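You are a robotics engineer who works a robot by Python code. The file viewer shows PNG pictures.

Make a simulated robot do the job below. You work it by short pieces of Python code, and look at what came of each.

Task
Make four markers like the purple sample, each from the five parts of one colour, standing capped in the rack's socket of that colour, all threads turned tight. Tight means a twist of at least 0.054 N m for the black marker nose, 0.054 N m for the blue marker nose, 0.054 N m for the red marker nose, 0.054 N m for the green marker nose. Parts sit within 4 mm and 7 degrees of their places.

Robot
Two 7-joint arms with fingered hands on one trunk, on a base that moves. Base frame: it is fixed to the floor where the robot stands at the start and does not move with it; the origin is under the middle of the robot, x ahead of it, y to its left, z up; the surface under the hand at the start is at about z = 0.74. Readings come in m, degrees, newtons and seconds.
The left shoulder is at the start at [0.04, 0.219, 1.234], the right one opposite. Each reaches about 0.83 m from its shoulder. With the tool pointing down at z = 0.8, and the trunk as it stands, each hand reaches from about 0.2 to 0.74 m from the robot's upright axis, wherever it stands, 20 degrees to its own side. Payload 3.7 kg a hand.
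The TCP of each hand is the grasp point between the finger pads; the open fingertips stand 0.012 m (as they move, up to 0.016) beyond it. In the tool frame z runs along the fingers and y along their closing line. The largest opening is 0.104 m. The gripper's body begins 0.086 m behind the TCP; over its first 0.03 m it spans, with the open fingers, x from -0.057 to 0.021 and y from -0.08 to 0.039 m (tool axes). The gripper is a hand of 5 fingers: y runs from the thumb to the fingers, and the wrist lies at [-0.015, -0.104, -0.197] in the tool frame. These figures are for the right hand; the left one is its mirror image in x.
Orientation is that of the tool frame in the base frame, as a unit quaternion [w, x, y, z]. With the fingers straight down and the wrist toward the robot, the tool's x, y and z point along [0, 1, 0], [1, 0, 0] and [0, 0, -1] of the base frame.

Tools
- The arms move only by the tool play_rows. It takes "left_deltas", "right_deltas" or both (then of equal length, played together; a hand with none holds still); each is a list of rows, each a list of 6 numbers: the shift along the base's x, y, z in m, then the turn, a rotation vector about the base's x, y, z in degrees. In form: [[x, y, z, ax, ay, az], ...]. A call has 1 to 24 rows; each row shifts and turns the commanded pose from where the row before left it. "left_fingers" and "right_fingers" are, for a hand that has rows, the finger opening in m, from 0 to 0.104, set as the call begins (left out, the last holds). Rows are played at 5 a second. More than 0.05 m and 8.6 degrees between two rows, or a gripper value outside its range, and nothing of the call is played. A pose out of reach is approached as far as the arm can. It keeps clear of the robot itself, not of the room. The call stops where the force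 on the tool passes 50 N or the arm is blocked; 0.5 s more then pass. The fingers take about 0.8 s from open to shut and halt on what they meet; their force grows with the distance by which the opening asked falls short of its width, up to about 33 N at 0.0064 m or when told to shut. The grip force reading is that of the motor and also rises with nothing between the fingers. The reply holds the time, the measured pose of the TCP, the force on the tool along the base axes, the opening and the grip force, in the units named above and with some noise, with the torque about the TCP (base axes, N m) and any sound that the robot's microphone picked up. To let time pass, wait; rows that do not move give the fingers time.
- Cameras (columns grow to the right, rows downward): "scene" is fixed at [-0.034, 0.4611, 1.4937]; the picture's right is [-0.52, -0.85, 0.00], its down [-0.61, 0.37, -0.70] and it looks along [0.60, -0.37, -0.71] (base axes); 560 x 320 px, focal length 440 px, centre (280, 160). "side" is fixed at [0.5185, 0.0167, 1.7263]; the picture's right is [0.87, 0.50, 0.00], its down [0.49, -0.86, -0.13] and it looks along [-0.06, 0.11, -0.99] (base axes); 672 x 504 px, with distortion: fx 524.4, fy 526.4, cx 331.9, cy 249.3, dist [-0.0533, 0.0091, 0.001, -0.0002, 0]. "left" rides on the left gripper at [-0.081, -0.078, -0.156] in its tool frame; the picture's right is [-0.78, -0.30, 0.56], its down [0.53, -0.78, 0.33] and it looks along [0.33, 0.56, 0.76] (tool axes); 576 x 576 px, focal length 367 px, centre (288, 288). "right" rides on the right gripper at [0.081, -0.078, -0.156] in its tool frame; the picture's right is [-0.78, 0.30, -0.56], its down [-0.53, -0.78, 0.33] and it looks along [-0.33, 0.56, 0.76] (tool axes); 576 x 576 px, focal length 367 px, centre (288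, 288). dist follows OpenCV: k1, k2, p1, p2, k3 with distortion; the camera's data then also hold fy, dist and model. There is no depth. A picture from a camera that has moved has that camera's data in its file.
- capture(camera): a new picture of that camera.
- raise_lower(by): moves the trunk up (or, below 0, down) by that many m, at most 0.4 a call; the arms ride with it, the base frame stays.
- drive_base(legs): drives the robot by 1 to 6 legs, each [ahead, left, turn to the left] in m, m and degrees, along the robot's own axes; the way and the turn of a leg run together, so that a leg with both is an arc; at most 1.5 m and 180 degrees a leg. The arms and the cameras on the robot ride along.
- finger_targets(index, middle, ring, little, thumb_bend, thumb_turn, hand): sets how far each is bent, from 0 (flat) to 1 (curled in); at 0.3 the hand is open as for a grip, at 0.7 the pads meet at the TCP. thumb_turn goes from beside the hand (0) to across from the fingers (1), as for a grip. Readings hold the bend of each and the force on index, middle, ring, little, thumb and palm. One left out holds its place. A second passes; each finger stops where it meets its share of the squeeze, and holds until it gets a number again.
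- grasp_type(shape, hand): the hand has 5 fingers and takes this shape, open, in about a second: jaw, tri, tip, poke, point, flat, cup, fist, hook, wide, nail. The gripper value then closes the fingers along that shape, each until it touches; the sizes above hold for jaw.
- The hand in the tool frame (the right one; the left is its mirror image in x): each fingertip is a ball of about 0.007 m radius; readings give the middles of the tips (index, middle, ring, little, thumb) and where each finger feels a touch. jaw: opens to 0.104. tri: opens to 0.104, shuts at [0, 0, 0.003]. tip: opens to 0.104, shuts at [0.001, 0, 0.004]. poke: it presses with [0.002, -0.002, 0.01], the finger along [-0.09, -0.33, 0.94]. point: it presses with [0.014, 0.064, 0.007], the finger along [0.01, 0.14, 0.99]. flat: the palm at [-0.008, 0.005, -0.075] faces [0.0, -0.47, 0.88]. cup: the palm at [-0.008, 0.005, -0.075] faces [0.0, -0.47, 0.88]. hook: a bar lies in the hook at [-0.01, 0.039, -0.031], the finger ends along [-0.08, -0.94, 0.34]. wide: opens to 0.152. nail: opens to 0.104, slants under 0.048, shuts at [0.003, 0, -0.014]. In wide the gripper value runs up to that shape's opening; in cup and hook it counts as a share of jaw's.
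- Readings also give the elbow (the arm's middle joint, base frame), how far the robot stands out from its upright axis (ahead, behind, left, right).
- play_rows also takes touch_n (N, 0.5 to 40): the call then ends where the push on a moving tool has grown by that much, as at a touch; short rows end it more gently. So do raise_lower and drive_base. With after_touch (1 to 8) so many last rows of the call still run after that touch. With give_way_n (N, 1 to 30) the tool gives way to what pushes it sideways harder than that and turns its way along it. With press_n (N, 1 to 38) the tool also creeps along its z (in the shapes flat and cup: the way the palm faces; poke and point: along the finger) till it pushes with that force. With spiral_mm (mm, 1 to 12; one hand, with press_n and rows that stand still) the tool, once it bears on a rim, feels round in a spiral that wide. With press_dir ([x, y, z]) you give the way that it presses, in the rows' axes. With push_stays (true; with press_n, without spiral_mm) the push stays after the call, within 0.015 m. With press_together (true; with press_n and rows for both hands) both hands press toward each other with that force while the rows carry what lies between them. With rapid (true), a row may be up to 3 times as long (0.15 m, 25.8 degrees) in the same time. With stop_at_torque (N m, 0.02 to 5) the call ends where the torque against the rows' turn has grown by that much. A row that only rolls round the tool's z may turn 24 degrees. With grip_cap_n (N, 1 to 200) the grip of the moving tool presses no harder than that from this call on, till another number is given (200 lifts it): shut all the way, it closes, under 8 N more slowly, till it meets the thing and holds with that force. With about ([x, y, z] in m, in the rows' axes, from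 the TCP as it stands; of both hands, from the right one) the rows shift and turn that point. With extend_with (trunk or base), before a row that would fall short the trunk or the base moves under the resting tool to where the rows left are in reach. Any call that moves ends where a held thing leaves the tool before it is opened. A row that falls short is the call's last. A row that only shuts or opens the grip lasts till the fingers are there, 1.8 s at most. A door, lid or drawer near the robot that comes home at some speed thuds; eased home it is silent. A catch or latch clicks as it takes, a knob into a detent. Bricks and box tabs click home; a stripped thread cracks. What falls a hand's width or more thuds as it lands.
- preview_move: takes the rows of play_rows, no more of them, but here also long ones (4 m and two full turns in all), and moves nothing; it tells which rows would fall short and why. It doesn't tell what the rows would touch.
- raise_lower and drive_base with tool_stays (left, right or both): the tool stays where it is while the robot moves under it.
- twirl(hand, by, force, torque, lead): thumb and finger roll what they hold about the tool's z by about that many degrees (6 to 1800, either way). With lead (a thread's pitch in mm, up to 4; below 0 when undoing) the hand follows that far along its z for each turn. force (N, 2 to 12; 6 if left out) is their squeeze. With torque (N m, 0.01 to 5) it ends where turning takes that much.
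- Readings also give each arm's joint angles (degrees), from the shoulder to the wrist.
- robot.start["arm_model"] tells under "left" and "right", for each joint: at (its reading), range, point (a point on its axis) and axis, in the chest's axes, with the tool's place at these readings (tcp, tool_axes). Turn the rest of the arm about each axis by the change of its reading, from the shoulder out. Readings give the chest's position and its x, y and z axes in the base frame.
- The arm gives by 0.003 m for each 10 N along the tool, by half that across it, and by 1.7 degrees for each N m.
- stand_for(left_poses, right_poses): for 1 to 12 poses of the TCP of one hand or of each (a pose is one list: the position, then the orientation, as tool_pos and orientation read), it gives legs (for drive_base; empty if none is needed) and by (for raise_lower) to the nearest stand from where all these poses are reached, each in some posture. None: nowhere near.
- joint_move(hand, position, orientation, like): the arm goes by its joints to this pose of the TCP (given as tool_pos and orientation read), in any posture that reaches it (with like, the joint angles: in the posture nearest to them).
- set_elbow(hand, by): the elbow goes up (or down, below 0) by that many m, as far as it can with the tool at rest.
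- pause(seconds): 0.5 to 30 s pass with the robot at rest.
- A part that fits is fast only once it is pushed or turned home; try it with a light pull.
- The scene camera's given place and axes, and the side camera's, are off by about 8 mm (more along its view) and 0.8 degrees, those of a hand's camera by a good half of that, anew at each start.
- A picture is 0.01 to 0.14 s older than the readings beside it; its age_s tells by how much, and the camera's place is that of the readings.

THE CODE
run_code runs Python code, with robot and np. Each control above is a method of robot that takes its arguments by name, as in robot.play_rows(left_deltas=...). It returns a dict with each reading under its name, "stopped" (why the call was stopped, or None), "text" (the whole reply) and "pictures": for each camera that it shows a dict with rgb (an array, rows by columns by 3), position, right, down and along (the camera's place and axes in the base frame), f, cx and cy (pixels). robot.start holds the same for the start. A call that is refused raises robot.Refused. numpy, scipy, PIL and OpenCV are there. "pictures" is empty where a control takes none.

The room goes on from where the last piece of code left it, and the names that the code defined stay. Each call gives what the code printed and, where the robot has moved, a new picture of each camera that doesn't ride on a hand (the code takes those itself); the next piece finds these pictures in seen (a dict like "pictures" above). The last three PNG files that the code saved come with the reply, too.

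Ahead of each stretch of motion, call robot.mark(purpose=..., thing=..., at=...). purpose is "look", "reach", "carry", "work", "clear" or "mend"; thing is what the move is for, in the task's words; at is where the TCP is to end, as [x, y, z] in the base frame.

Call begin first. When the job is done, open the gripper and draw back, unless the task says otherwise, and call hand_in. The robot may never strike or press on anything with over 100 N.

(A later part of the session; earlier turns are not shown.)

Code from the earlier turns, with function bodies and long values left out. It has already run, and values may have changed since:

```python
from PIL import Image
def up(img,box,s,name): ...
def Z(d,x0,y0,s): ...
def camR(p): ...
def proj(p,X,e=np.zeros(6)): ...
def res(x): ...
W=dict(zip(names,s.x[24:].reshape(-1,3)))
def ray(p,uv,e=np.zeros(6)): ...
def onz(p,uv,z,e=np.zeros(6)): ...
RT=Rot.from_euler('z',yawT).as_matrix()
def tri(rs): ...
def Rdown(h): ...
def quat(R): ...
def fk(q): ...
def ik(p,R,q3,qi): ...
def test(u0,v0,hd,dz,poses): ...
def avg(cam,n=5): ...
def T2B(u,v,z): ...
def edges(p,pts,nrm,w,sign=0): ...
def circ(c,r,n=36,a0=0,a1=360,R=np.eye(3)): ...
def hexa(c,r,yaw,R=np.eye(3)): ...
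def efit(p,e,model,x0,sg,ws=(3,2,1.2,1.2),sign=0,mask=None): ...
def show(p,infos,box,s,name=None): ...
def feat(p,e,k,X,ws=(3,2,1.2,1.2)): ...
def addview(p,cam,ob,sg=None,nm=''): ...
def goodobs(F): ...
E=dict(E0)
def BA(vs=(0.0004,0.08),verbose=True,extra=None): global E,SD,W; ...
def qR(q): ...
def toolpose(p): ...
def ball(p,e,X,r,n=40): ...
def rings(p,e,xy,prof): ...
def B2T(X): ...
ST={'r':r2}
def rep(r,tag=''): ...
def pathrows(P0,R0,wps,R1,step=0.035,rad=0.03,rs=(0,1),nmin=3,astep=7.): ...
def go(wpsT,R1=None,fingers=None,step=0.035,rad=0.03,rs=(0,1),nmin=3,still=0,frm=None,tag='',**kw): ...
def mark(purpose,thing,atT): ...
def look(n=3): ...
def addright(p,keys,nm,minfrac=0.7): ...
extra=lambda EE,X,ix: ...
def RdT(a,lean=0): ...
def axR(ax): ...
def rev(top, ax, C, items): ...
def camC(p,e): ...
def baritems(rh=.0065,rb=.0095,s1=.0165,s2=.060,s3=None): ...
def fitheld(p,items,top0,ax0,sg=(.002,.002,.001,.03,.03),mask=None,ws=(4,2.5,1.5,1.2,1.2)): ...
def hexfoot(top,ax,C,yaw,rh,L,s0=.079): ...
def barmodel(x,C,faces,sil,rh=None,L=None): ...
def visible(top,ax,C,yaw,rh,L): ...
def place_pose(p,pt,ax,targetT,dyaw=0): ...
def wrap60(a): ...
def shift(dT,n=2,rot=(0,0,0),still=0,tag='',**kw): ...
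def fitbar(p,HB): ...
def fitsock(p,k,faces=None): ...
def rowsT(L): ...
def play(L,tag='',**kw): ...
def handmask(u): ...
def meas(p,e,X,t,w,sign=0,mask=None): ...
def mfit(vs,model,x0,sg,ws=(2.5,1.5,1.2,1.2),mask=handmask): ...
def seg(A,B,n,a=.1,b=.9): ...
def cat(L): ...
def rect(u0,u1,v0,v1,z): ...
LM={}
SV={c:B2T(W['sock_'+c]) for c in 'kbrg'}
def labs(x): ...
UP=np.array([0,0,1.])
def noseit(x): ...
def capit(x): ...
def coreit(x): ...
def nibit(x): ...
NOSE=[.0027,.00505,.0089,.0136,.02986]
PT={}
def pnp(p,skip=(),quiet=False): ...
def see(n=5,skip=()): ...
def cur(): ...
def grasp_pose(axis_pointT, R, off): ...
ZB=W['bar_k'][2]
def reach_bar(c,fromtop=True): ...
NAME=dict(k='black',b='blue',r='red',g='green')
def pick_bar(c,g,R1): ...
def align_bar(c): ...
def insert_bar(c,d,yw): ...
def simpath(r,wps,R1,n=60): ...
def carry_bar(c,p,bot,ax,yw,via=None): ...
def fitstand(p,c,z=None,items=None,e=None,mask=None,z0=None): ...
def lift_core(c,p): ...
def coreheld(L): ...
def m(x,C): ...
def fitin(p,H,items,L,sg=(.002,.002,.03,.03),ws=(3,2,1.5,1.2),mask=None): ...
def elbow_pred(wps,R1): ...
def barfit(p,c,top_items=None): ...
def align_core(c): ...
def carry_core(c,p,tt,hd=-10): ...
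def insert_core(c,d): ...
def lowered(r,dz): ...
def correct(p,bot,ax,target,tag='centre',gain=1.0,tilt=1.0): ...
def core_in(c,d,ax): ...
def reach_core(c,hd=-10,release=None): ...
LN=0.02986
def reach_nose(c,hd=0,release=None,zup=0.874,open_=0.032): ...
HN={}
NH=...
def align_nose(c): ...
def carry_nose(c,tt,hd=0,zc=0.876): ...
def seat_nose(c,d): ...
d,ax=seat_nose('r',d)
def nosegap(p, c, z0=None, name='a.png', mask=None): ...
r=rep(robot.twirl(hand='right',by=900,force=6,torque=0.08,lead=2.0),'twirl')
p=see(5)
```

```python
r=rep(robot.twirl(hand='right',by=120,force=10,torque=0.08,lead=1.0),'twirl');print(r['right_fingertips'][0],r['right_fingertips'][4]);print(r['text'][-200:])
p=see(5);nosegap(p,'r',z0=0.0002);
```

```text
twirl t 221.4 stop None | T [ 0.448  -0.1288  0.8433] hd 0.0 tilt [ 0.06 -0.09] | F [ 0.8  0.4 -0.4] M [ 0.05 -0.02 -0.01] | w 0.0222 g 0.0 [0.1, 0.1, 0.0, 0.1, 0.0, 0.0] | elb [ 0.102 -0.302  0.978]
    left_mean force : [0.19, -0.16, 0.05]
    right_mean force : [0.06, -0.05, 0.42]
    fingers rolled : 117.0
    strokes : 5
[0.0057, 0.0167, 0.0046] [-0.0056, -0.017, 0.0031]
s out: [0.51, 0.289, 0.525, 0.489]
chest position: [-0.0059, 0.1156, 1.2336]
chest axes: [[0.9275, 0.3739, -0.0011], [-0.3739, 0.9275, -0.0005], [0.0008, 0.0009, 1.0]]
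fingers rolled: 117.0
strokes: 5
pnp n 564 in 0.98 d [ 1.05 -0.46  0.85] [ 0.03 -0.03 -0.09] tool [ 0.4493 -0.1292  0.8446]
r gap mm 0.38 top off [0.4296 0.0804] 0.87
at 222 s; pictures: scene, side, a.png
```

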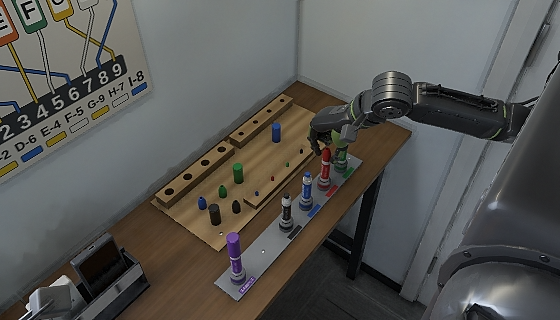

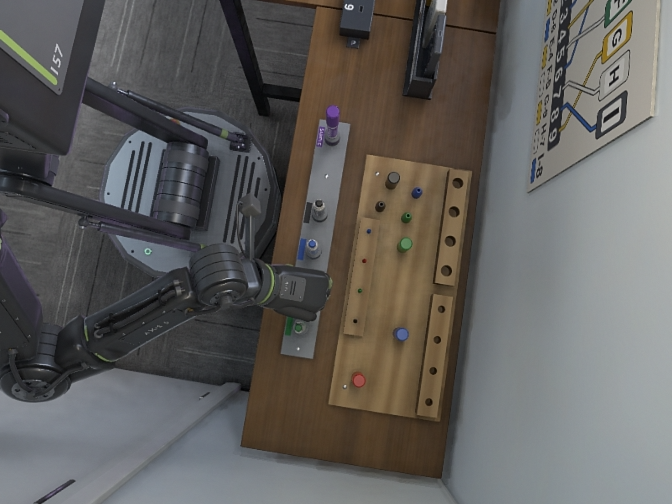

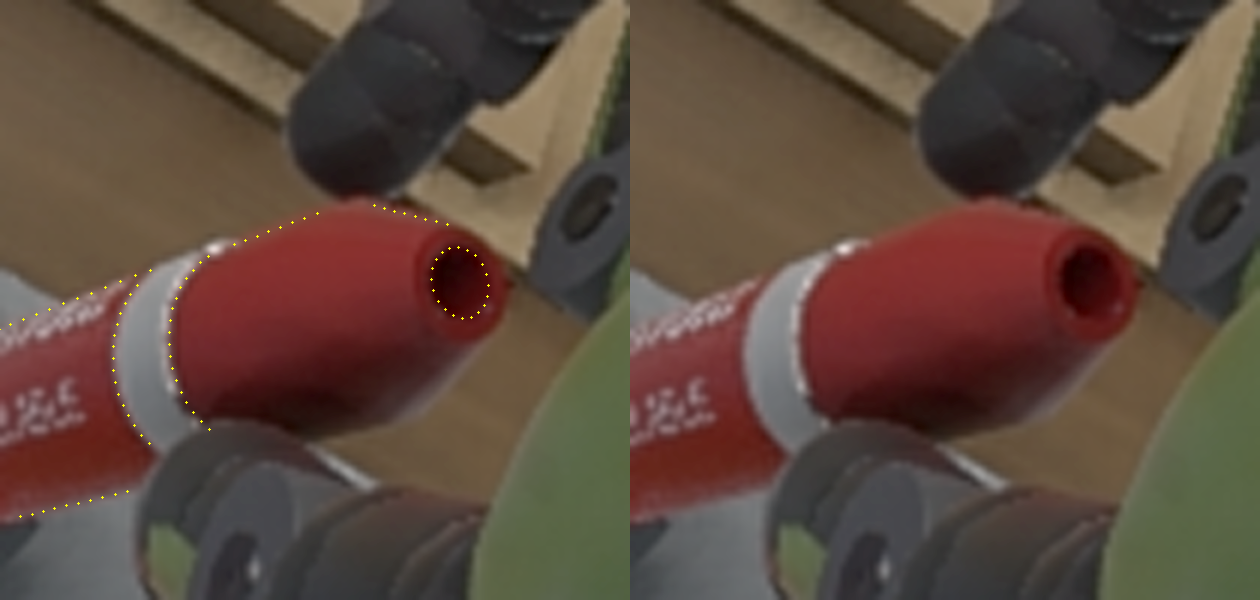

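```python
mark('work','red marker nose',B2T(cur()[0]))
r=rep(robot.play_rows(right_deltas=[[0]*6]*3,right_fingers=0.0,grip_cap_n=20),'grip');print(r['right_fingertips'][0],r['right_fingertips'][4])
t,R=cur();ab=R@np.array([0,-0.002,0])
r=rep(robot.play_rows(right_deltas=[[0,0,0,0,0,-1.5]]*20,about=[float(a) for a in ab],stop_at_torque=0.08),'turn');print(r['right_fingertips'][0],r['right_fingertips'][4])
r=rep(robot.pause(seconds=0.5),'hold')
p=see(5);nosegap(p,'r',z0=0.0002);
```

```text
grip t 223.2 stop None | T [ 0.4478 -0.1289  0.8434] hd -0.1 tilt [ 0.13 -0.19] | F [-2.  -1.6  0.4] M [ 0.04  0.01 -0.1 ] | w 0.0164 g 19.3 [15.7, 0.0, 0.1, 0.1, 17.5, 0.1] | elb [ 0.102 -0.302  0.978]
    left_mean force : [-0.18, 0.14, 0.13]
    right_mean force : [-0.22, -0.6, 0.33]
    right_touch : [[0.0061, 0.0097, 0.0034], None, None, None, [0.0004, -0.0082, 0.0024]]
    right joints allow a turn about the tool's z of : [90.0, -230.0]
[0.0073, 0.0135, 0.0037] [0.0008, -0.0114, 0.0029]
pnp n 568 in 0.98 d [ 0.89 -0.74  0.01] [-0.05 -0.06  0.01] tool [ 0.4487 -0.1303  0.8444]
turn t 225.4 stop stopped in row 7 (right hand): the torque grew by the amount asked; the commanded pose is now the measured one | T [ 0.4475 -0.1299  0.8441] hd -8.4 tilt [-0.2  -0.12] | F [-1.2 -1.2 -0.7] M [-0.02 -0.02  0.12] | w 0.013 g 19.8 [18.1, 0.0, 0.0, 0.1, 20.2, 0.0] | elb [ 0.101 -0.284  0.968]
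    right_touch : [[0.0012, 0.0099, 0.0038], None, None, None, [0.0031, -0.0078, 0.0025]]
    right joints allow a turn about the tool's z of : [80.0, -240.0]
    stopped in row 7 (right hand) : the torque grew by the amount asked; the commanded pose is now the measured one
[0.0014, 0.0127, 0.0029] [0.002, -0.013, 0.0034]
hold t 225.9 stop None | T [ 0.4469 -0.1302  0.8438] hd -8.4 tilt [-0.26 -0.02] | F [-5.8  4.2 -0.3] M [0.12 0.04 0.08] | w 0.0179 g 20.0 [7.5, 0.0, 0.0, 0.1, 11.4, 0.0] | elb [ 0.101 -0.284  0.968]
    left_mean force : [-0.47, 0.09, -0.08]
    right_mean force : [-1.48, -1.75, 0.28]
    right_touch : [[0.0085, 0.0071, 0.0018], None, None, None, [0.0029, -0.0057, 0.0021]]
pnp n 522 in 0.98 d [ 0.93 -1.52 -0.01] [0.02 0.15 0.09] tool [ 0.448  -0.1308  0.8445]
r gap mm -1.59 top off [1.7645 0.1628] 0.42
at 226 s; pictures: scene, side, a.png
```

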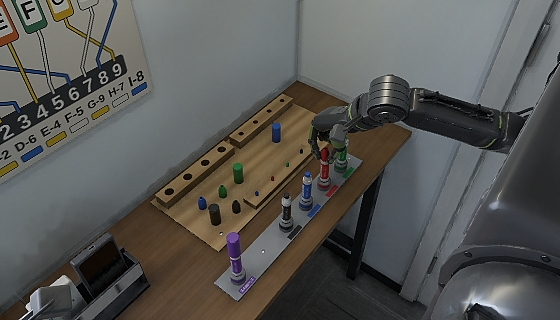

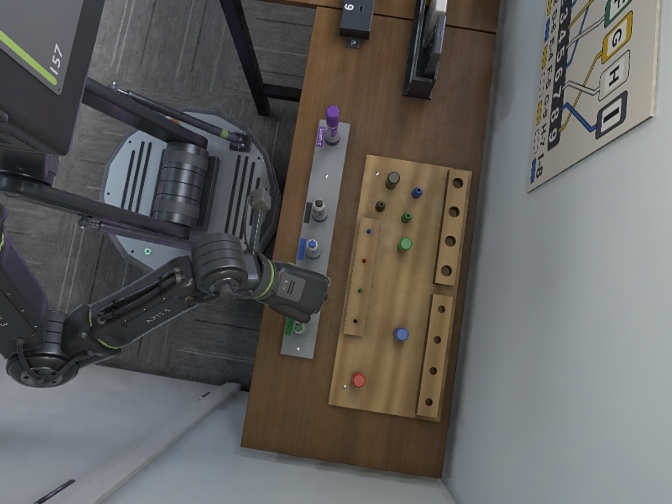

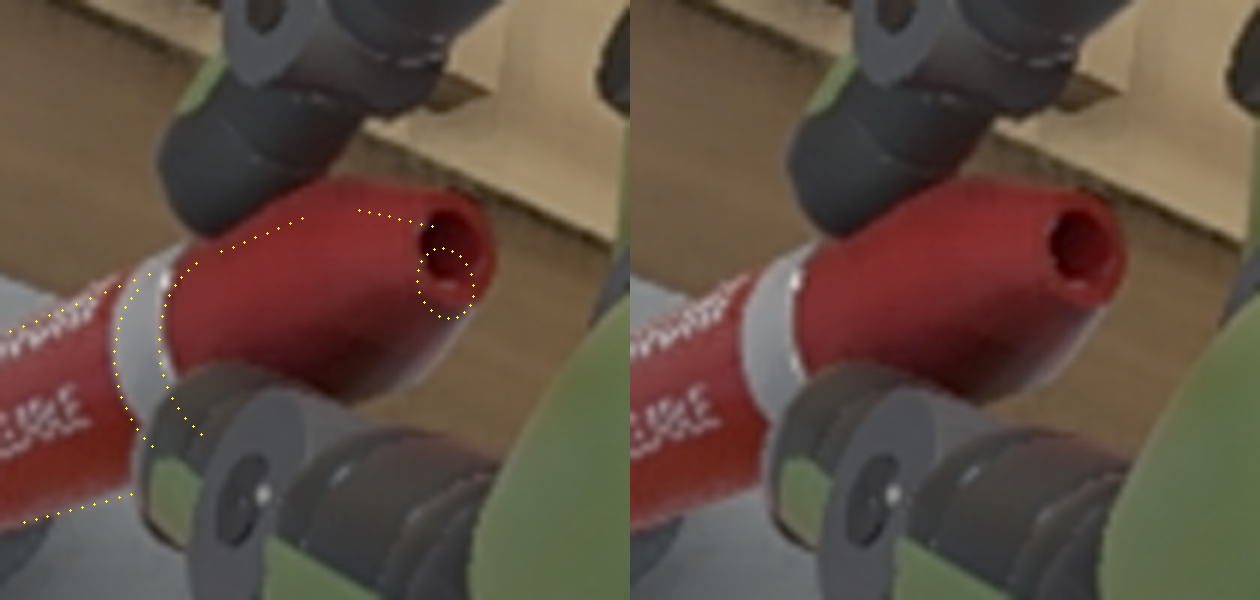

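```python
mark('clear','red marker nose',B2T(cur()[0]))
r=rep(robot.play_rows(right_deltas=[[0]*6]*2,right_fingers=0.030,grip_cap_n=12),'open');print(r['right_fingertips'][0],r['right_fingertips'][4])
p=see(5);nosegap(p,'r',z0=0.0002);t,R=toolpose(p);print('axis in tool',R.T@(np.array([*W['sock_r'][:2],t[2]-0.0035])-t))
```

```text
open t 228.4 stop None | T [ 0.4472 -0.1298  0.844 ] hd -8.5 tilt [-0.2  -0.12] | F [-0.1 -0.8  0. ] M [-0.03  0.01 -0.01] | w 0.0314 g 0.1 [0.1, 0.1, 0.0, 0.0, 0.0, 0.0] | elb [ 0.101 -0.284  0.968]
    left_mean force : [-0.02, 0.1, -0.05]
    right_mean force : [-2.81, 5.14, -0.1]
    right joints allow a turn about the tool's z of : [80.0, -240.0]
[0.0, 0.0224, 0.0037] [0.0008, -0.0233, 0.0027]
pnp n 523 in 0.96 d [0.41 0.95 1.03] [-0.04 -0.1   0.01] tool [ 0.4477 -0.1296  0.8443]
r gap mm 0.20 top off [ 0.0141 -0.0539] 0.86
axis in tool [-0.0008 -0.0011  0.0035]
at 228 s; pictures: scene, side, a.png
```

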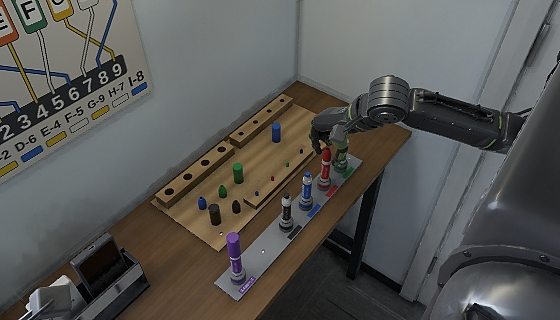

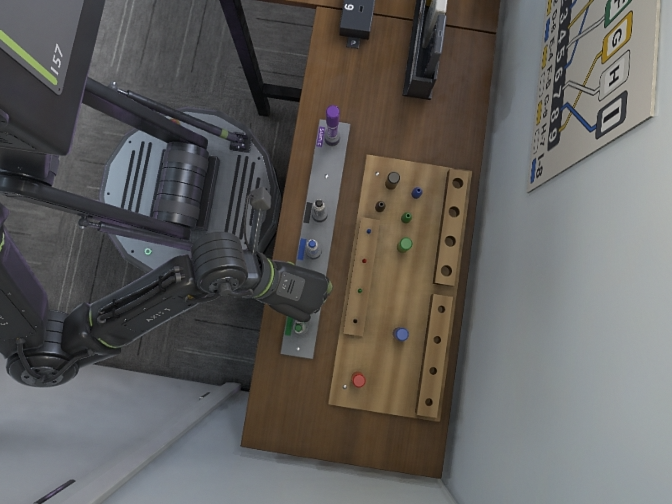

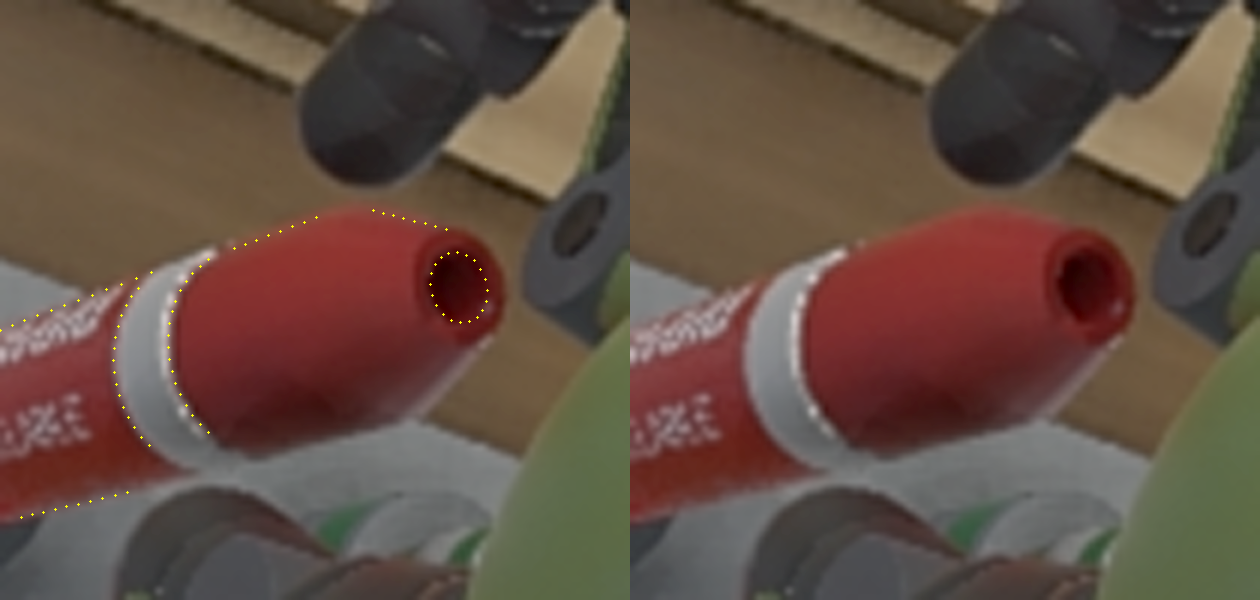

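```python
def tighten(c,cap=14,tq=0.085,n=20,step=1.0):
    t,R=cur();mark('work',NAME[c]+' marker nose',B2T(t))
    a=R.T@(np.array([*W['sock_'+c][:2],t[2]])-t);ab=[float(x) for x in R@np.array([a[0],a[1],0])];out=[]
    out.append(('grip',robot.play_rows(right_deltas=[[0]*6]*2,right_fingers=0.0,grip_cap_n=cap)))
    out.append(('turn',robot.play_rows(right_deltas=[[0,0,0,0,0,-step]]*n,about=ab,stop_at_torque=tq)))
    out.append(('open',robot.play_rows(right_deltas=[[0]*6],right_fingers=0.030)))
    for k,r in out: rep(r,k);print('    tips',r['right_fingertips'][0],r['right_fingertips'][4])
    p=see(5);nosegap(p,c,z0=0.0002)
tighten('r')
```

```text
grip t 230.1 stop None | T [ 0.4472 -0.1296  0.8438] hd -8.5 tilt [-0.2  -0.12] | F [ 0.2 -0.9 -0.3] M [-0.01 -0.04 -0.01] | w 0.0139 g 13.9 [12.3, 0.0, 0.1, 0.0, 12.2, 0.1] | elb [ 0.105 -0.282  0.968]
    left_mean force : [-0.06, 0.08, -0.13]
    right_mean force : [0.17, 0.05, 0.12]
    right_touch : [[0.0013, 0.0086, 0.0036], None, None, None, [0.0008, -0.0094, 0.0023]]
    right joints allow a turn about the tool's z of : [80.0, -240.0]
    tips [0.0014, 0.0125, 0.0046] [-0.0002, -0.0141, 0.0023]
turn t 236.1 stop None | T [ 0.4487 -0.1286  0.8447] hd -28.3 tilt [-0.15  0.07] | F [-0.4  2.5 -0.6] M [-0.01 -0.03  0.04] | w 0.0126 g 14.0 [12.5, 0.0, 0.0, 0.0, 12.8, 0.1] | elb [ 0.112 -0.236  0.946]
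    right_touch : [[0.0001, 0.0084, 0.0041], None, None, None, [-0.0004, -0.0089, 0.0029]]
    right joints allow a turn about the tool's z of : [60.0, -260.0]
    tips [0.0014, 0.0119, 0.0041] [0.0009, -0.0137, 0.0026]
open t 237.6 stop None | T [ 0.4497 -0.1299  0.8453] hd -28.4 tilt [-0.11 -0.04] | F [-0.1  1.   0.2] M [-0.02 -0.02  0.  ] | w 0.0312 g 0.2 [0.1, 0.0, 0.0, 0.0, 0.0, 0.0] | elb [ 0.112 -0.236  0.946]
    left_mean force : [-0.12, 0.08, 0.22]
    right_mean force : [-0.38, 0.44, -0.12]
    right joints allow a turn about the tool's z of : [60.0, -260.0]
    tips [0.0001, 0.0219, 0.0042] [-0.0004, -0.0226, 0.003]
pnp n 398 in 0.94 d [ 0.64 -0.4   0.9 ] [-0.06 -0.08  0.03] tool [ 0.4497 -0.1304  0.8447]
r gap mm 0.21 top off [0.1025 0.2916] 0.82
at 238 s; pictures: scene, side, a.png
```

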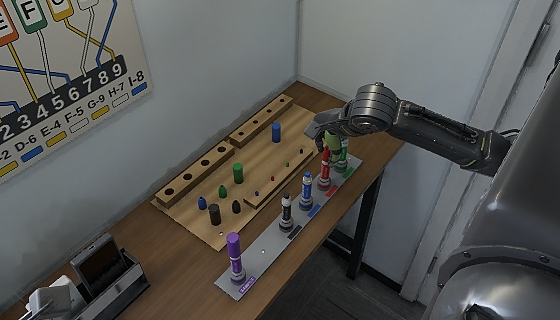

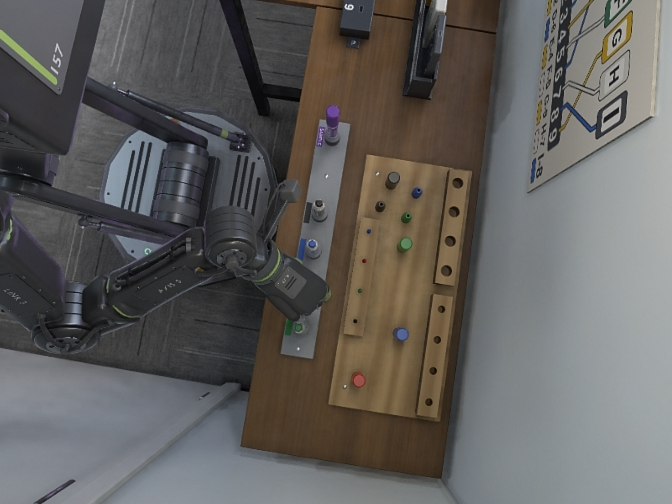

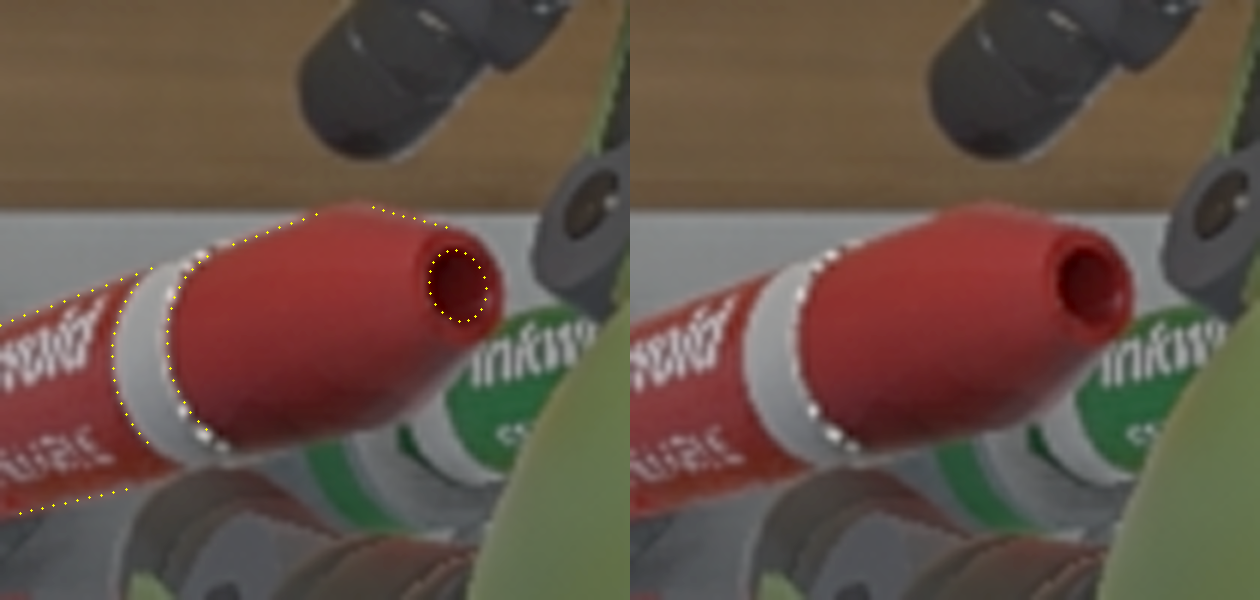

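```python
def centre_on(c,hd,z=None,off=(0.0,-0.001),fingers=None):
    t,R=cur();R1=RdT(hd,0);g=grasp_pose([SV[c][0],SV[c][1],z or (B2T(t)[2]-0.0035)],R1,[off[0],off[1],0.0035])
    return go([g],R1,fingers=fingers,tag='swing back')
def tighten(c,cap=14,tq=0.08,n=24,step=2.0,reads=2):
    t,R=cur();mark('work',NAME[c]+' marker nose',B2T(t))
    a=R.T@(np.array([*W['sock_'+c][:2],t[2]])-t);print('axis in tool',a);ab=[float(x) for x in R@np.array([a[0],a[1],0])];out=[]
    out.append(('grip',robot.play_rows(right_deltas=[[0]*6]*2,right_fingers=0.0,grip_cap_n=cap)))
    out.append(('turn',robot.play_rows(right_deltas=[[0,0,0,0,0,-step]]*n,about=ab,stop_at_torque=tq)))
    for i in range(reads):
        ft=out[-1][1]['right_fingertips']
        if abs(ft[0][0])>0.0045 or abs(ft[4][0])>0.0045: break
        out.append(('hold',robot.play_rows(right_deltas=[[0]*6])))
    out.append(('open',robot.play_rows(right_deltas=[[0]*6],right_fingers=0.030)))
    for k,r in out: rep(r,k);print('    tips',r['right_fingertips'][0],r['right_fingertips'][4])
    p=see(5);nosegap(p,c,z0=0.0002)
mark('work','red marker nose',B2T(cur()[0]))
centre_on('r',14,z=0.8425)
tighten('r')
```

```text
swing back t 239.9 stop None | T [ 0.4475 -0.1301  0.8468] hd 14.0 tilt [0. 0.] | F [1.1 0.8 1. ] M [0.01 0.01 0.02] | w 0.0312 g 0.0 [0.0, 0.0, 0.0, 0.0, 0.0, 0.1] | elb [ 0.103 -0.329  1.004]
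    right joints allow a turn about the tool's z of : [100.0, -210.0]
pnp n 572 in 0.98 d [-0.46 -0.27 -1.26] [ 0.02  0.01 -0.06] tool [ 0.4466 -0.13    0.8465]
axis in tool [-0.0002 -0.0001  0.    ]
grip t 241.6 stop None | T [ 0.4475 -0.1299  0.8466] hd 13.8 tilt [ 0.16 -0.01] | F [1.3 0.9 0.6] M [ 0.02 -0.04  0.01] | w 0.0161 g 13.9 [12.1, 0.0, 0.0, 0.0, 11.9, 0.0] | elb [ 0.103 -0.327  1.006]
    left_mean force : [0.02, 0.01, 0.02]
    right_mean force : [-0.04, 0.12, -0.09]
    right_touch : [[-0.0006, 0.0079, 0.0038], None, None, None, [-0.0001, -0.0094, 0.0015]]
    right joints allow a turn about the tool's z of : [100.0, -210.0]
    tips [0.0019, 0.0115, 0.0033] [-0.0001, -0.0147, 0.0014]
turn t 246.6 stop stopped in row 17 (right hand): the torque grew by the amount asked; the commanded pose is now the measured one | T [ 0.4475 -0.1289  0.8448] hd -18.4 tilt [0. 0.] | F [-0.7 -1.7 -0.5] M [0.02 0.   0.12] | w 0.0153 g 13.6 [13.2, 0.1, 0.1, 0.0, 13.4, 0.0] | elb [ 0.107 -0.261  0.957]
    right_touch : [[0.0015, 0.0088, 0.0042], None, None, None, [0.0008, -0.0093, 0.0014]]
    right joints allow a turn about the tool's z of : [70.0, -250.0]
    stopped in row 17 (right hand) : the torque grew by the amount asked; the commanded pose is now the measured one
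    tips [0.003, 0.0131, 0.0043] [0.0005, -0.0136, 0.0026]
hold t 246.9 stop None | T [ 0.4475 -0.1289  0.8448] hd -18.4 tilt [0. 0.] | F [-0.3 -1.   0. ] M [-0.01 -0.04  0.11] | w 0.0154 g 14.5 [13.1, 0.1, 0.1, 0.0, 13.1, 0.0] | elb [ 0.107 -0.261  0.957]
    left_mean force : [0.16, 0.21, 0.44]
    right_mean force : [-0.14, -0.88, 0.25]
    right_touch : [[0.0025, 0.009, 0.0045], None, None, None, [0.0007, -0.0089, 0.0016]]
    right joints allow a turn about the tool's z of : [70.0, -250.0]
    tips [0.003, 0.0131, 0.0043] [0.0005, -0.0136, 0.0026]
hold t 247.6 stop None | T [ 0.4509 -0.1267  0.8458] hd -18.5 tilt [0.21 0.1 ] | F [ 8.1  4.7 -0.8] M [-0.01 -0.04  0.  ] | w 0.0107 g 14.0 [8.8, 0.1, 0.0, 0.1, 6.2, 0.0] | elb [ 0.107 -0.262  0.956]
    left_mean force : [-0.18, -0.26, 0.34]
    right_mean force : [3.35, 3.71, 0.3]
    right_touch : [[-0.001, 0.003, 0.002], None, None, None, [0.0019, -0.0017, -0.0049]]
    right joints allow a turn about the tool's z of : [70.0, -250.0]
    tips [0.002, 0.0063, 0.0017] [0.0072, 0.0004, -0.0024]
open t 250.1 stop None | T [ 0.4512 -0.1254  0.8478] hd -18.6 tilt [ 0.15 -0.06] | F [0.2 0.2 1. ] M [-0.02 -0.02 -0.05] | w 0.0306 g 0.0 [0.1, 0.1, 0.0, 0.1, 0.1, 0.1] | elb [ 0.11  -0.258  0.955]
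    left_mean force : [0.03, 0.1, 0.08]
    right_mean force : [2.2, 1.67, 0.31]
    right joints allow a turn about the tool's z of : [70.0, -250.0]
    tips [0.0001, 0.022, 0.0034] [-0.0004, -0.0232, 0.0023]
pnp n 435 in 0.97 d [1.69 0.23 0.36] [-0.03 -0.07 -0.02] tool [ 0.4508 -0.1267  0.8469]
r gap mm 0.13 top off [-0.0396 -0.1192] 0.87
at 250 s; pictures: scene, side, a.png
```

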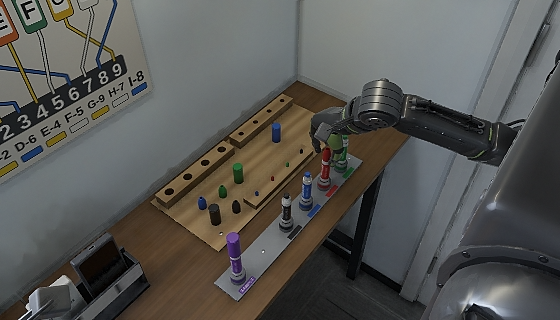

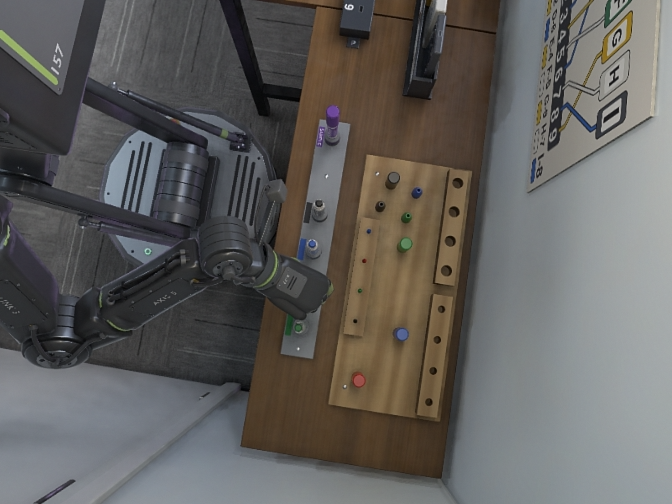

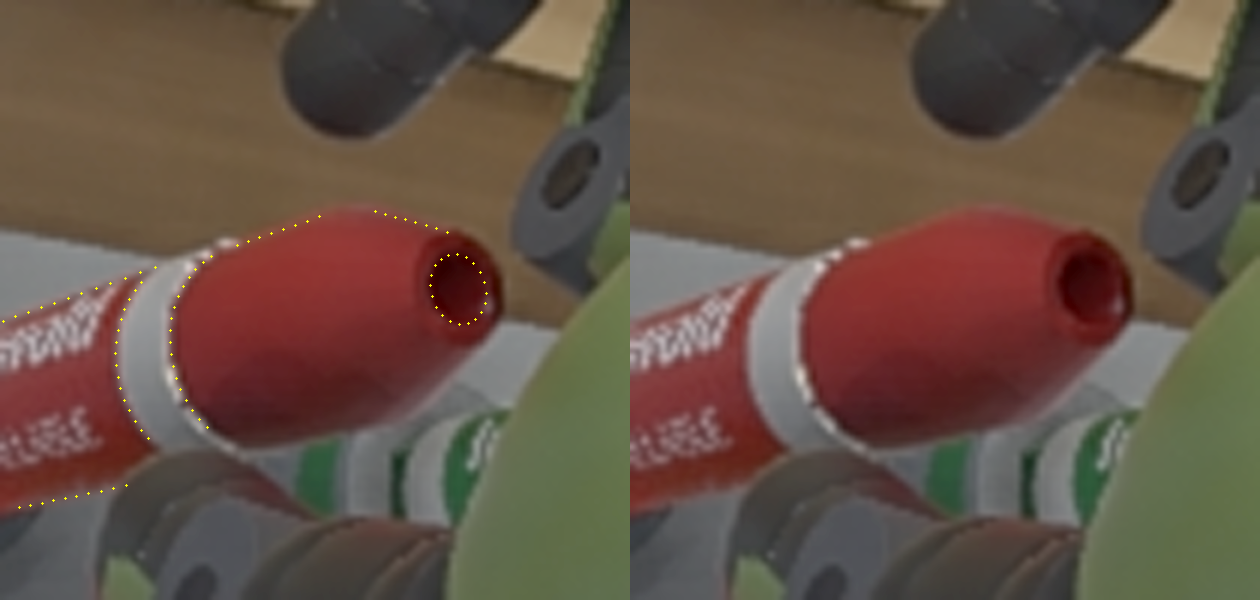

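```python
def reach_nose(c,hd=0,release=None,zup=0.886,open_=0.030):
    t,R=cur();tT=B2T(t);R1=RdT(hd,0);b=B2T(PT['nose_'+c]);g=grasp_pose([b[0],b[1],0.7448+0.0112],R1,[-0.0002,-0.001,0.0035])
    dr=(g-tT)[:2];dr/=np.linalg.norm(dr)
    wp=[[tT[0],tT[1],zup],[*(tT[:2]+dr*0.07),zup],[*(g[:2]-dr*0.004),0.83],[g[0],g[1],0.79]]
    mark('clear',release,wp[0])
    rows=[[0]*6]*(ST['r']['right_gripper_width']<0.028)+pathrows(t,R,[RT@np.array(w) for w in wp],R1,0.034,0.02,(0.15,0.8))
    mark('reach',NAME[c]+' marker nose',g)
    r=rep(robot.play_rows(right_deltas=rows,right_fingers=open_),'reach')
    t,R=cur();d=g-B2T(t);print('left',d)
    r=play([[d[0]*.8,d[1]*.8,d[2]*0.3],[0,0,d[2]*0.35],[0,0,d[2]*0.23],[0,0,d[2]*0.12]],'down')
    p=see(4);t,R=toolpose(p);tt=R.T@(PT['nose_'+c]-t);print('top in tool',tt,r['right_fingertips'][0],r['right_fingertips'][4])
    bs=[ball(p,E['right'],t+R@np.array(r['right_fingertips'][i]),0.007) for i in (0,4)]+[proj(p,rev(PT['nose_'+c],UP,camC(p,E['right']),noseit(NOSE))[0],E['right'])]
    show(p,bs,(130,230,400,500),4,'a.png');return tt,p
NH=[('c',.00275,0,-180,180,20),('s',.00505,0.002,.0089,.0126,(-1,),8),('s',.0089,.0146,.0089,.0278,(-1,),8),('c',.0089,LN,-75,45,18)]
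tt,p=reach_nose('g',12,'red marker nose')
elbow_pred([[0.6,0.02,0.83],[0.48,-0.16,0.876],[.4465,-.2,0.864]],RdT(-10,0))
```

```text
reach t 253.6 stop None | T [0.6044 0.0259 0.7888] hd 12.1 tilt [-0.11 -0.4 ] | F [ 0.3 -0.2 -0.1] M [-0.04  0.01  0.  ] | w 0.0297 g 0.0 [0.0, 0.1, 0.0, 0.1, 0.1, 0.0] | elb [ 0.251 -0.162  0.971]
    right joints allow a turn about the tool's z of : [90.0, -80.0]
pnp n 271 in 0.86 d [-1.65  0.44  0.85] [0.   0.11 0.05] tool [0.6041 0.0259 0.7897]
left [ 0.0042  0.0029 -0.0302]
down t 254.8 stop None | T [0.6079 0.0272 0.7594] hd 12.1 tilt [-0.11 -0.4 ] | F [-0.4 -0.2  0. ] M [ 0.02 -0.04  0.02] | w 0.0297 g 0.0 [0.0, 0.1, 0.1, 0.1, 0.1, 0.0] | elb [ 0.251 -0.152  0.968]
    right joints allow a turn about the tool's z of : [80.0, -70.0]
pnp n 218 in 0.82 d [0.32 0.08 0.52] [-0.    0.1  -0.08] tool [0.6081 0.0277 0.7591]
top in tool [ 0.0007 -0.0005 -0.0157] [0.0001, 0.022, 0.0034] [0.0006, -0.0227, 0.003]
elbow will be [ 0.104 -0.27   0.959] min v -0.270 q [  1.  31.  -9. 123.   5. -93.  49.]
at 255 s; pictures: scene, side, a.png
```

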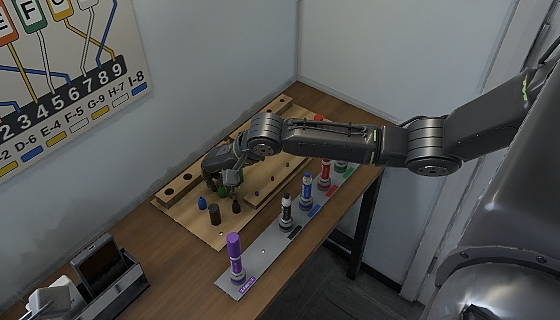

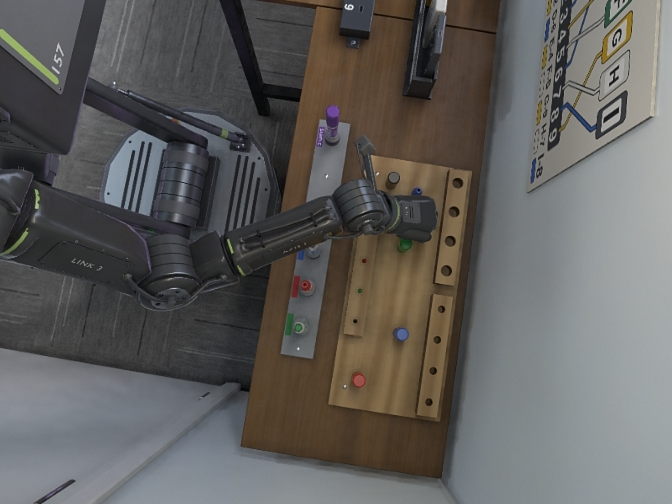

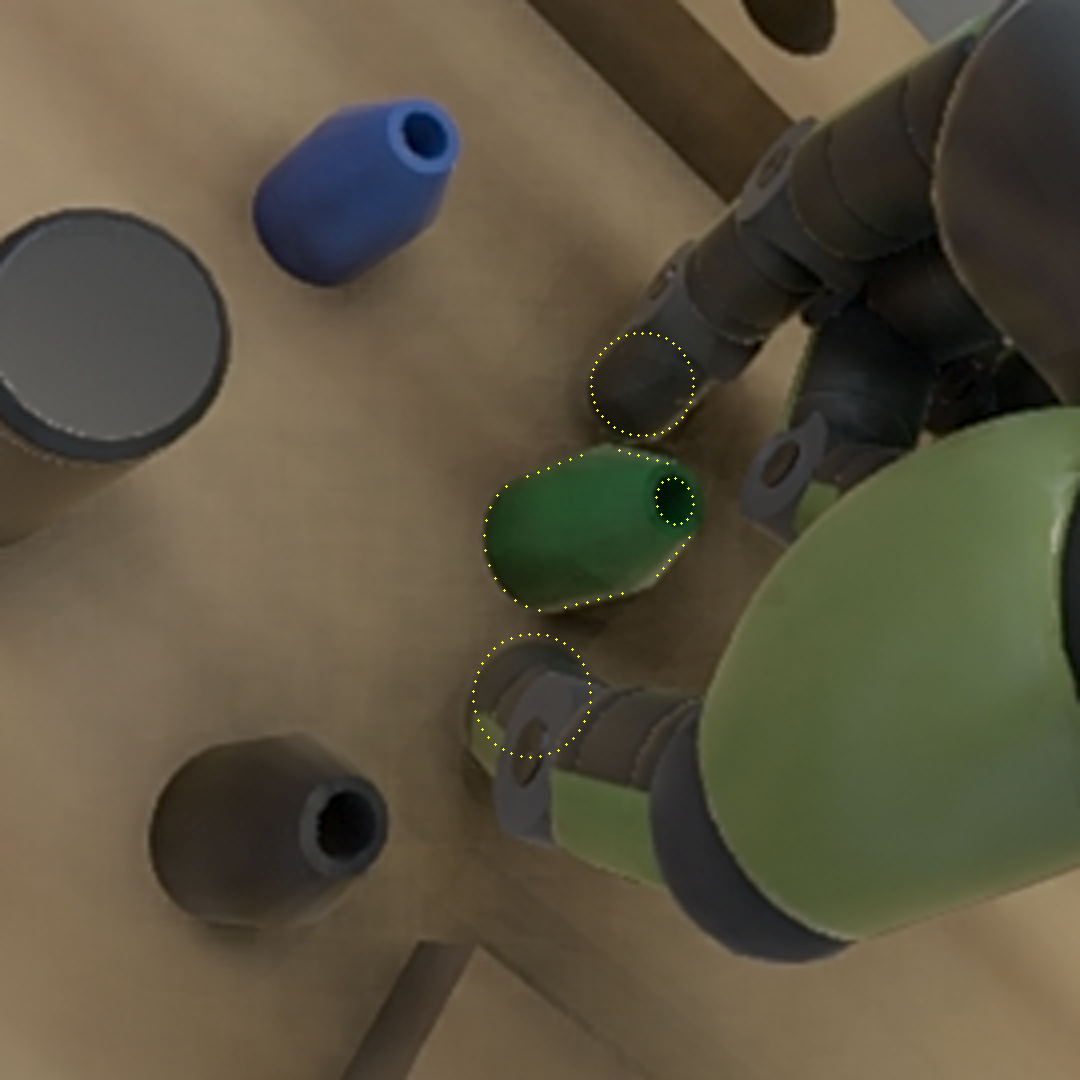

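```python
def carry_nose(c,tt,hd=0,zc=0.88):
    t,R=cur();fix=R@np.array([tt[0]+0.0002,0,0])*0.9
    r=rep(robot.play_rows(right_deltas=[[*map(float,fix),0,0,0],[0]*6],right_fingers=0.0,grip_cap_n=8),'grip');print(r['right_fingertips'][0],r['right_fingertips'][4])
    assert 0.009<r['right_gripper_width']<0.02
    del LM['nose_'+c];p=see(4);t,R=toolpose(p);HN.update(top=np.array([0,-0.002,tt[2]]),ax=R.T@UP)
    bot,ax,inf=fitin(p,HN,NH,LN,ws=(3,2,1.5,1.2));show(p,[inf],(220,290,350,430),5,'b.png')
    assert np.hypot(*ax[:2])<0.1
    Rt=RT.T@R;h0=np.degrees(np.arctan2(Rt[1,1],Rt[0,1]))
    P1,R1=place_pose(p,bot,UP,[SV[c][0],SV[c][1],ZB+0.009],hd-h0);tT=B2T(t)
    mark('carry',NAME[c]+' marker nose',P1-[0,0,0.013])
    wp=[[tT[0],tT[1],0.826],[P1[0]+0.06,P1[1]+np.clip(tT[1]-P1[1],-0.025,0.025),zc],[P1[0]+0.004,P1[1],zc],P1]
    assert elbow_pred(wp,R1)>-0.335
    r=go(wp,R1,rad=0.035,step=0.03,frm=(t,R),rs=(0.2,0.9),tag='carry');print('aim',P1)
    return align_nose(c)
d,ax=carry_nose('g',tt,hd=-10)
```

```text
grip t 256.1 stop None | T [0.6069 0.0292 0.7592] hd 12.1 tilt [-0.11 -0.4 ] | F [ 0.8 -0.3 -0.4] M [ 0.01 -0.03  0.02] | w 0.0144 g 8.4 [7.6, 0.0, 0.0, 0.1, 7.7, 0.0] | elb [ 0.249 -0.151  0.971]
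    right_touch : [[0.0009, 0.0082, 0.0038], None, None, None, [0.0011, -0.0103, 0.0029]]
    right joints allow a turn about the tool's z of : [80.0, -70.0]
[0.0013, 0.012, 0.0038] [-0.0004, -0.0155, 0.003]
pnp n 221 in 0.83 d [-0.89  0.29 -0.22] [ 0.05  0.1  -0.14] tool [0.6075 0.029  0.7587]
held: top [ -0.5581  -1.0895 -15.6603] tilt [ 1.31 -0.45] bot [0.6058 0.0286 0.7445] 0.83 0.26
elbow will be [ 0.106 -0.271  0.96 ] min v -0.273 q [  1.  31.  -9. 123.   4. -94.  49.]
carry t 260.3 stop None | T [ 0.4493 -0.2     0.863 ] hd -10.3 tilt [-0.04 -0.16] | F [ 0.3  0.3 -0.8] M [ 0.01 -0.01 -0.01] | w 0.0134 g 7.8 [7.8, 0.0, 0.0, 0.0, 7.9, 0.0] | elb [ 0.084 -0.321  0.995]
    right_touch : [[0.0007, 0.008, 0.0047], None, None, None, [0.0006, -0.0098, 0.0033]]
    right joints allow a turn about the tool's z of : [90.0, -220.0]
aim [ 0.4484 -0.2005  0.864 ]
pnp n 365 in 0.96 d [ 1.02 -0.56  1.13] [ 0.03 -0.04  0.04] tool [ 0.4492 -0.2015  0.8637]
held: top [ -0.0937  -1.3004 -15.6603] tilt [-1.12  0.09] bot [ 0.4485 -0.2014  0.8495] 0.69 0.27
g top-socket [-0.0182 -0.2186 74.2026] foot [-0.012  -0.1034] 0.86
to neck [-1.8041  0.869  -8.6908]
at 260 s; pictures: scene, side, b.png, a.png
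```

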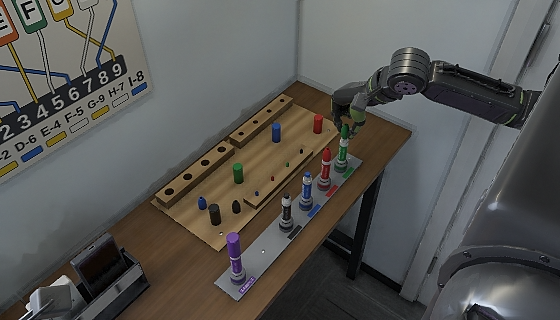

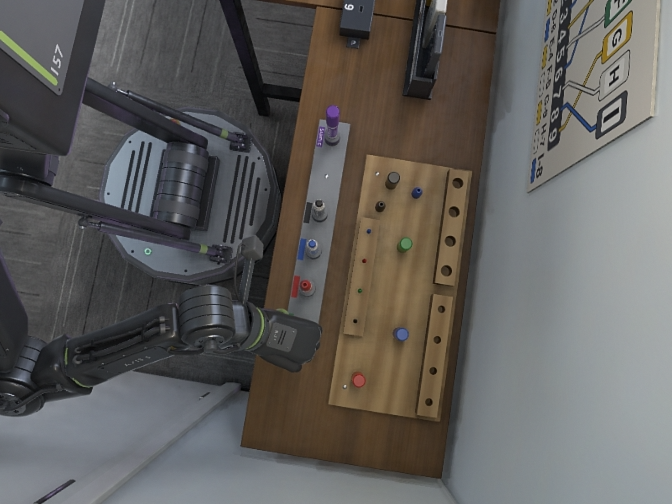

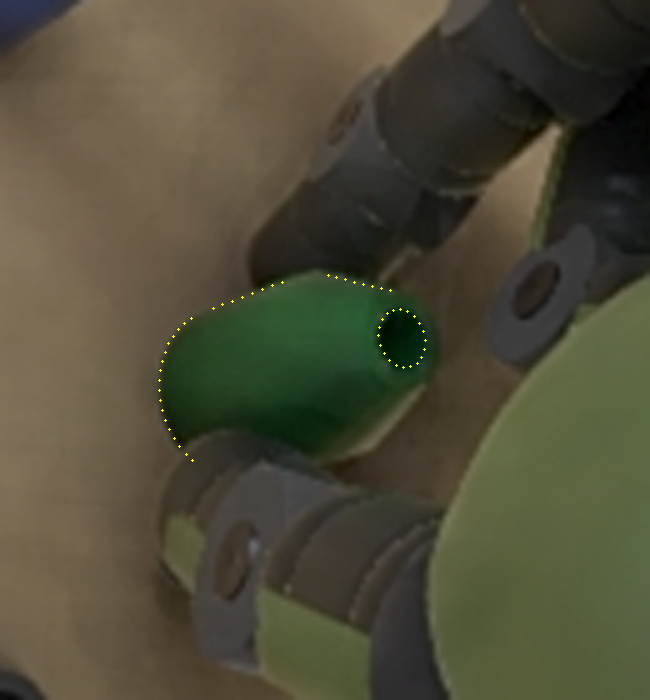

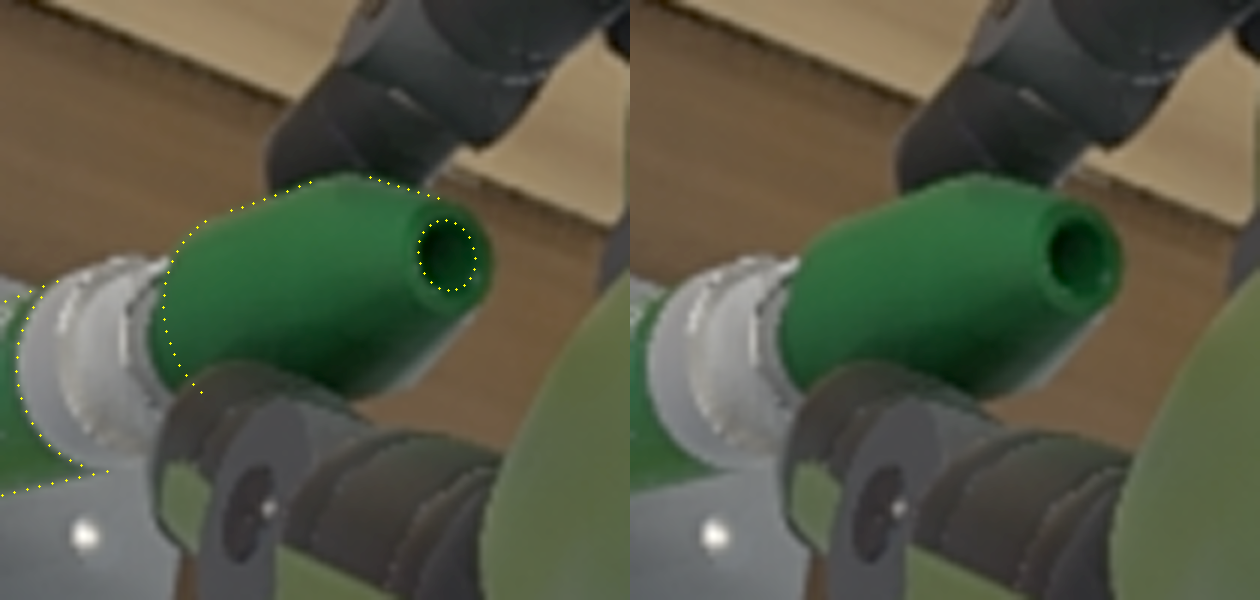

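```python
d[0]=-0.0015;d[1]=0.0007
def seat_nose(c,d):
    r=play([[d[0],d[1],-0.002],[0,0,(d[2]+0.004)/2],[0,0,(d[2]+0.004)/2]]+[[0,0,-0.0015]]*7,'seat',touch_n=2)
    p=see(5);return nosegap(p,c,z0=0.0046)
x=seat_nose('g',d)
```

```text
seat t 262.4 stop stopped in row 8 (right hand): the force on the tool changed by as much as was asked; the commanded pose now lies on the row's line, as far along as the tool got | T [ 0.4483 -0.1998  0.8543] hd -10.2 tilt [-0.04 -0.16] | F [-1.3 -0.5  0.8] M [-0.02  0.01  0.  ] | w 0.0135 g 8.3 [8.2, 0.0, 0.1, 0.1, 8.2, 0.0] | elb [ 0.078 -0.321  0.996]
    right_touch : [[0.0, 0.0085, 0.0043], None, None, None, [0.0017, -0.0101, 0.0022]]
    right joints allow a turn about the tool's z of : [90.0, -220.0]
    stopped in row 8 (right hand) : the force on the tool changed by as much as was asked; the commanded pose now lies on the row's line, as far along as the tool got
pnp n 354 in 0.96 d [0.3  0.26 0.57] [-0.07 -0.05  0.03] tool [ 0.4482 -0.2006  0.854 ]
g gap mm 4.97 top off [ 0.4792 -0.9337] 0.79
at 262 s; pictures: scene, side, a.png
```

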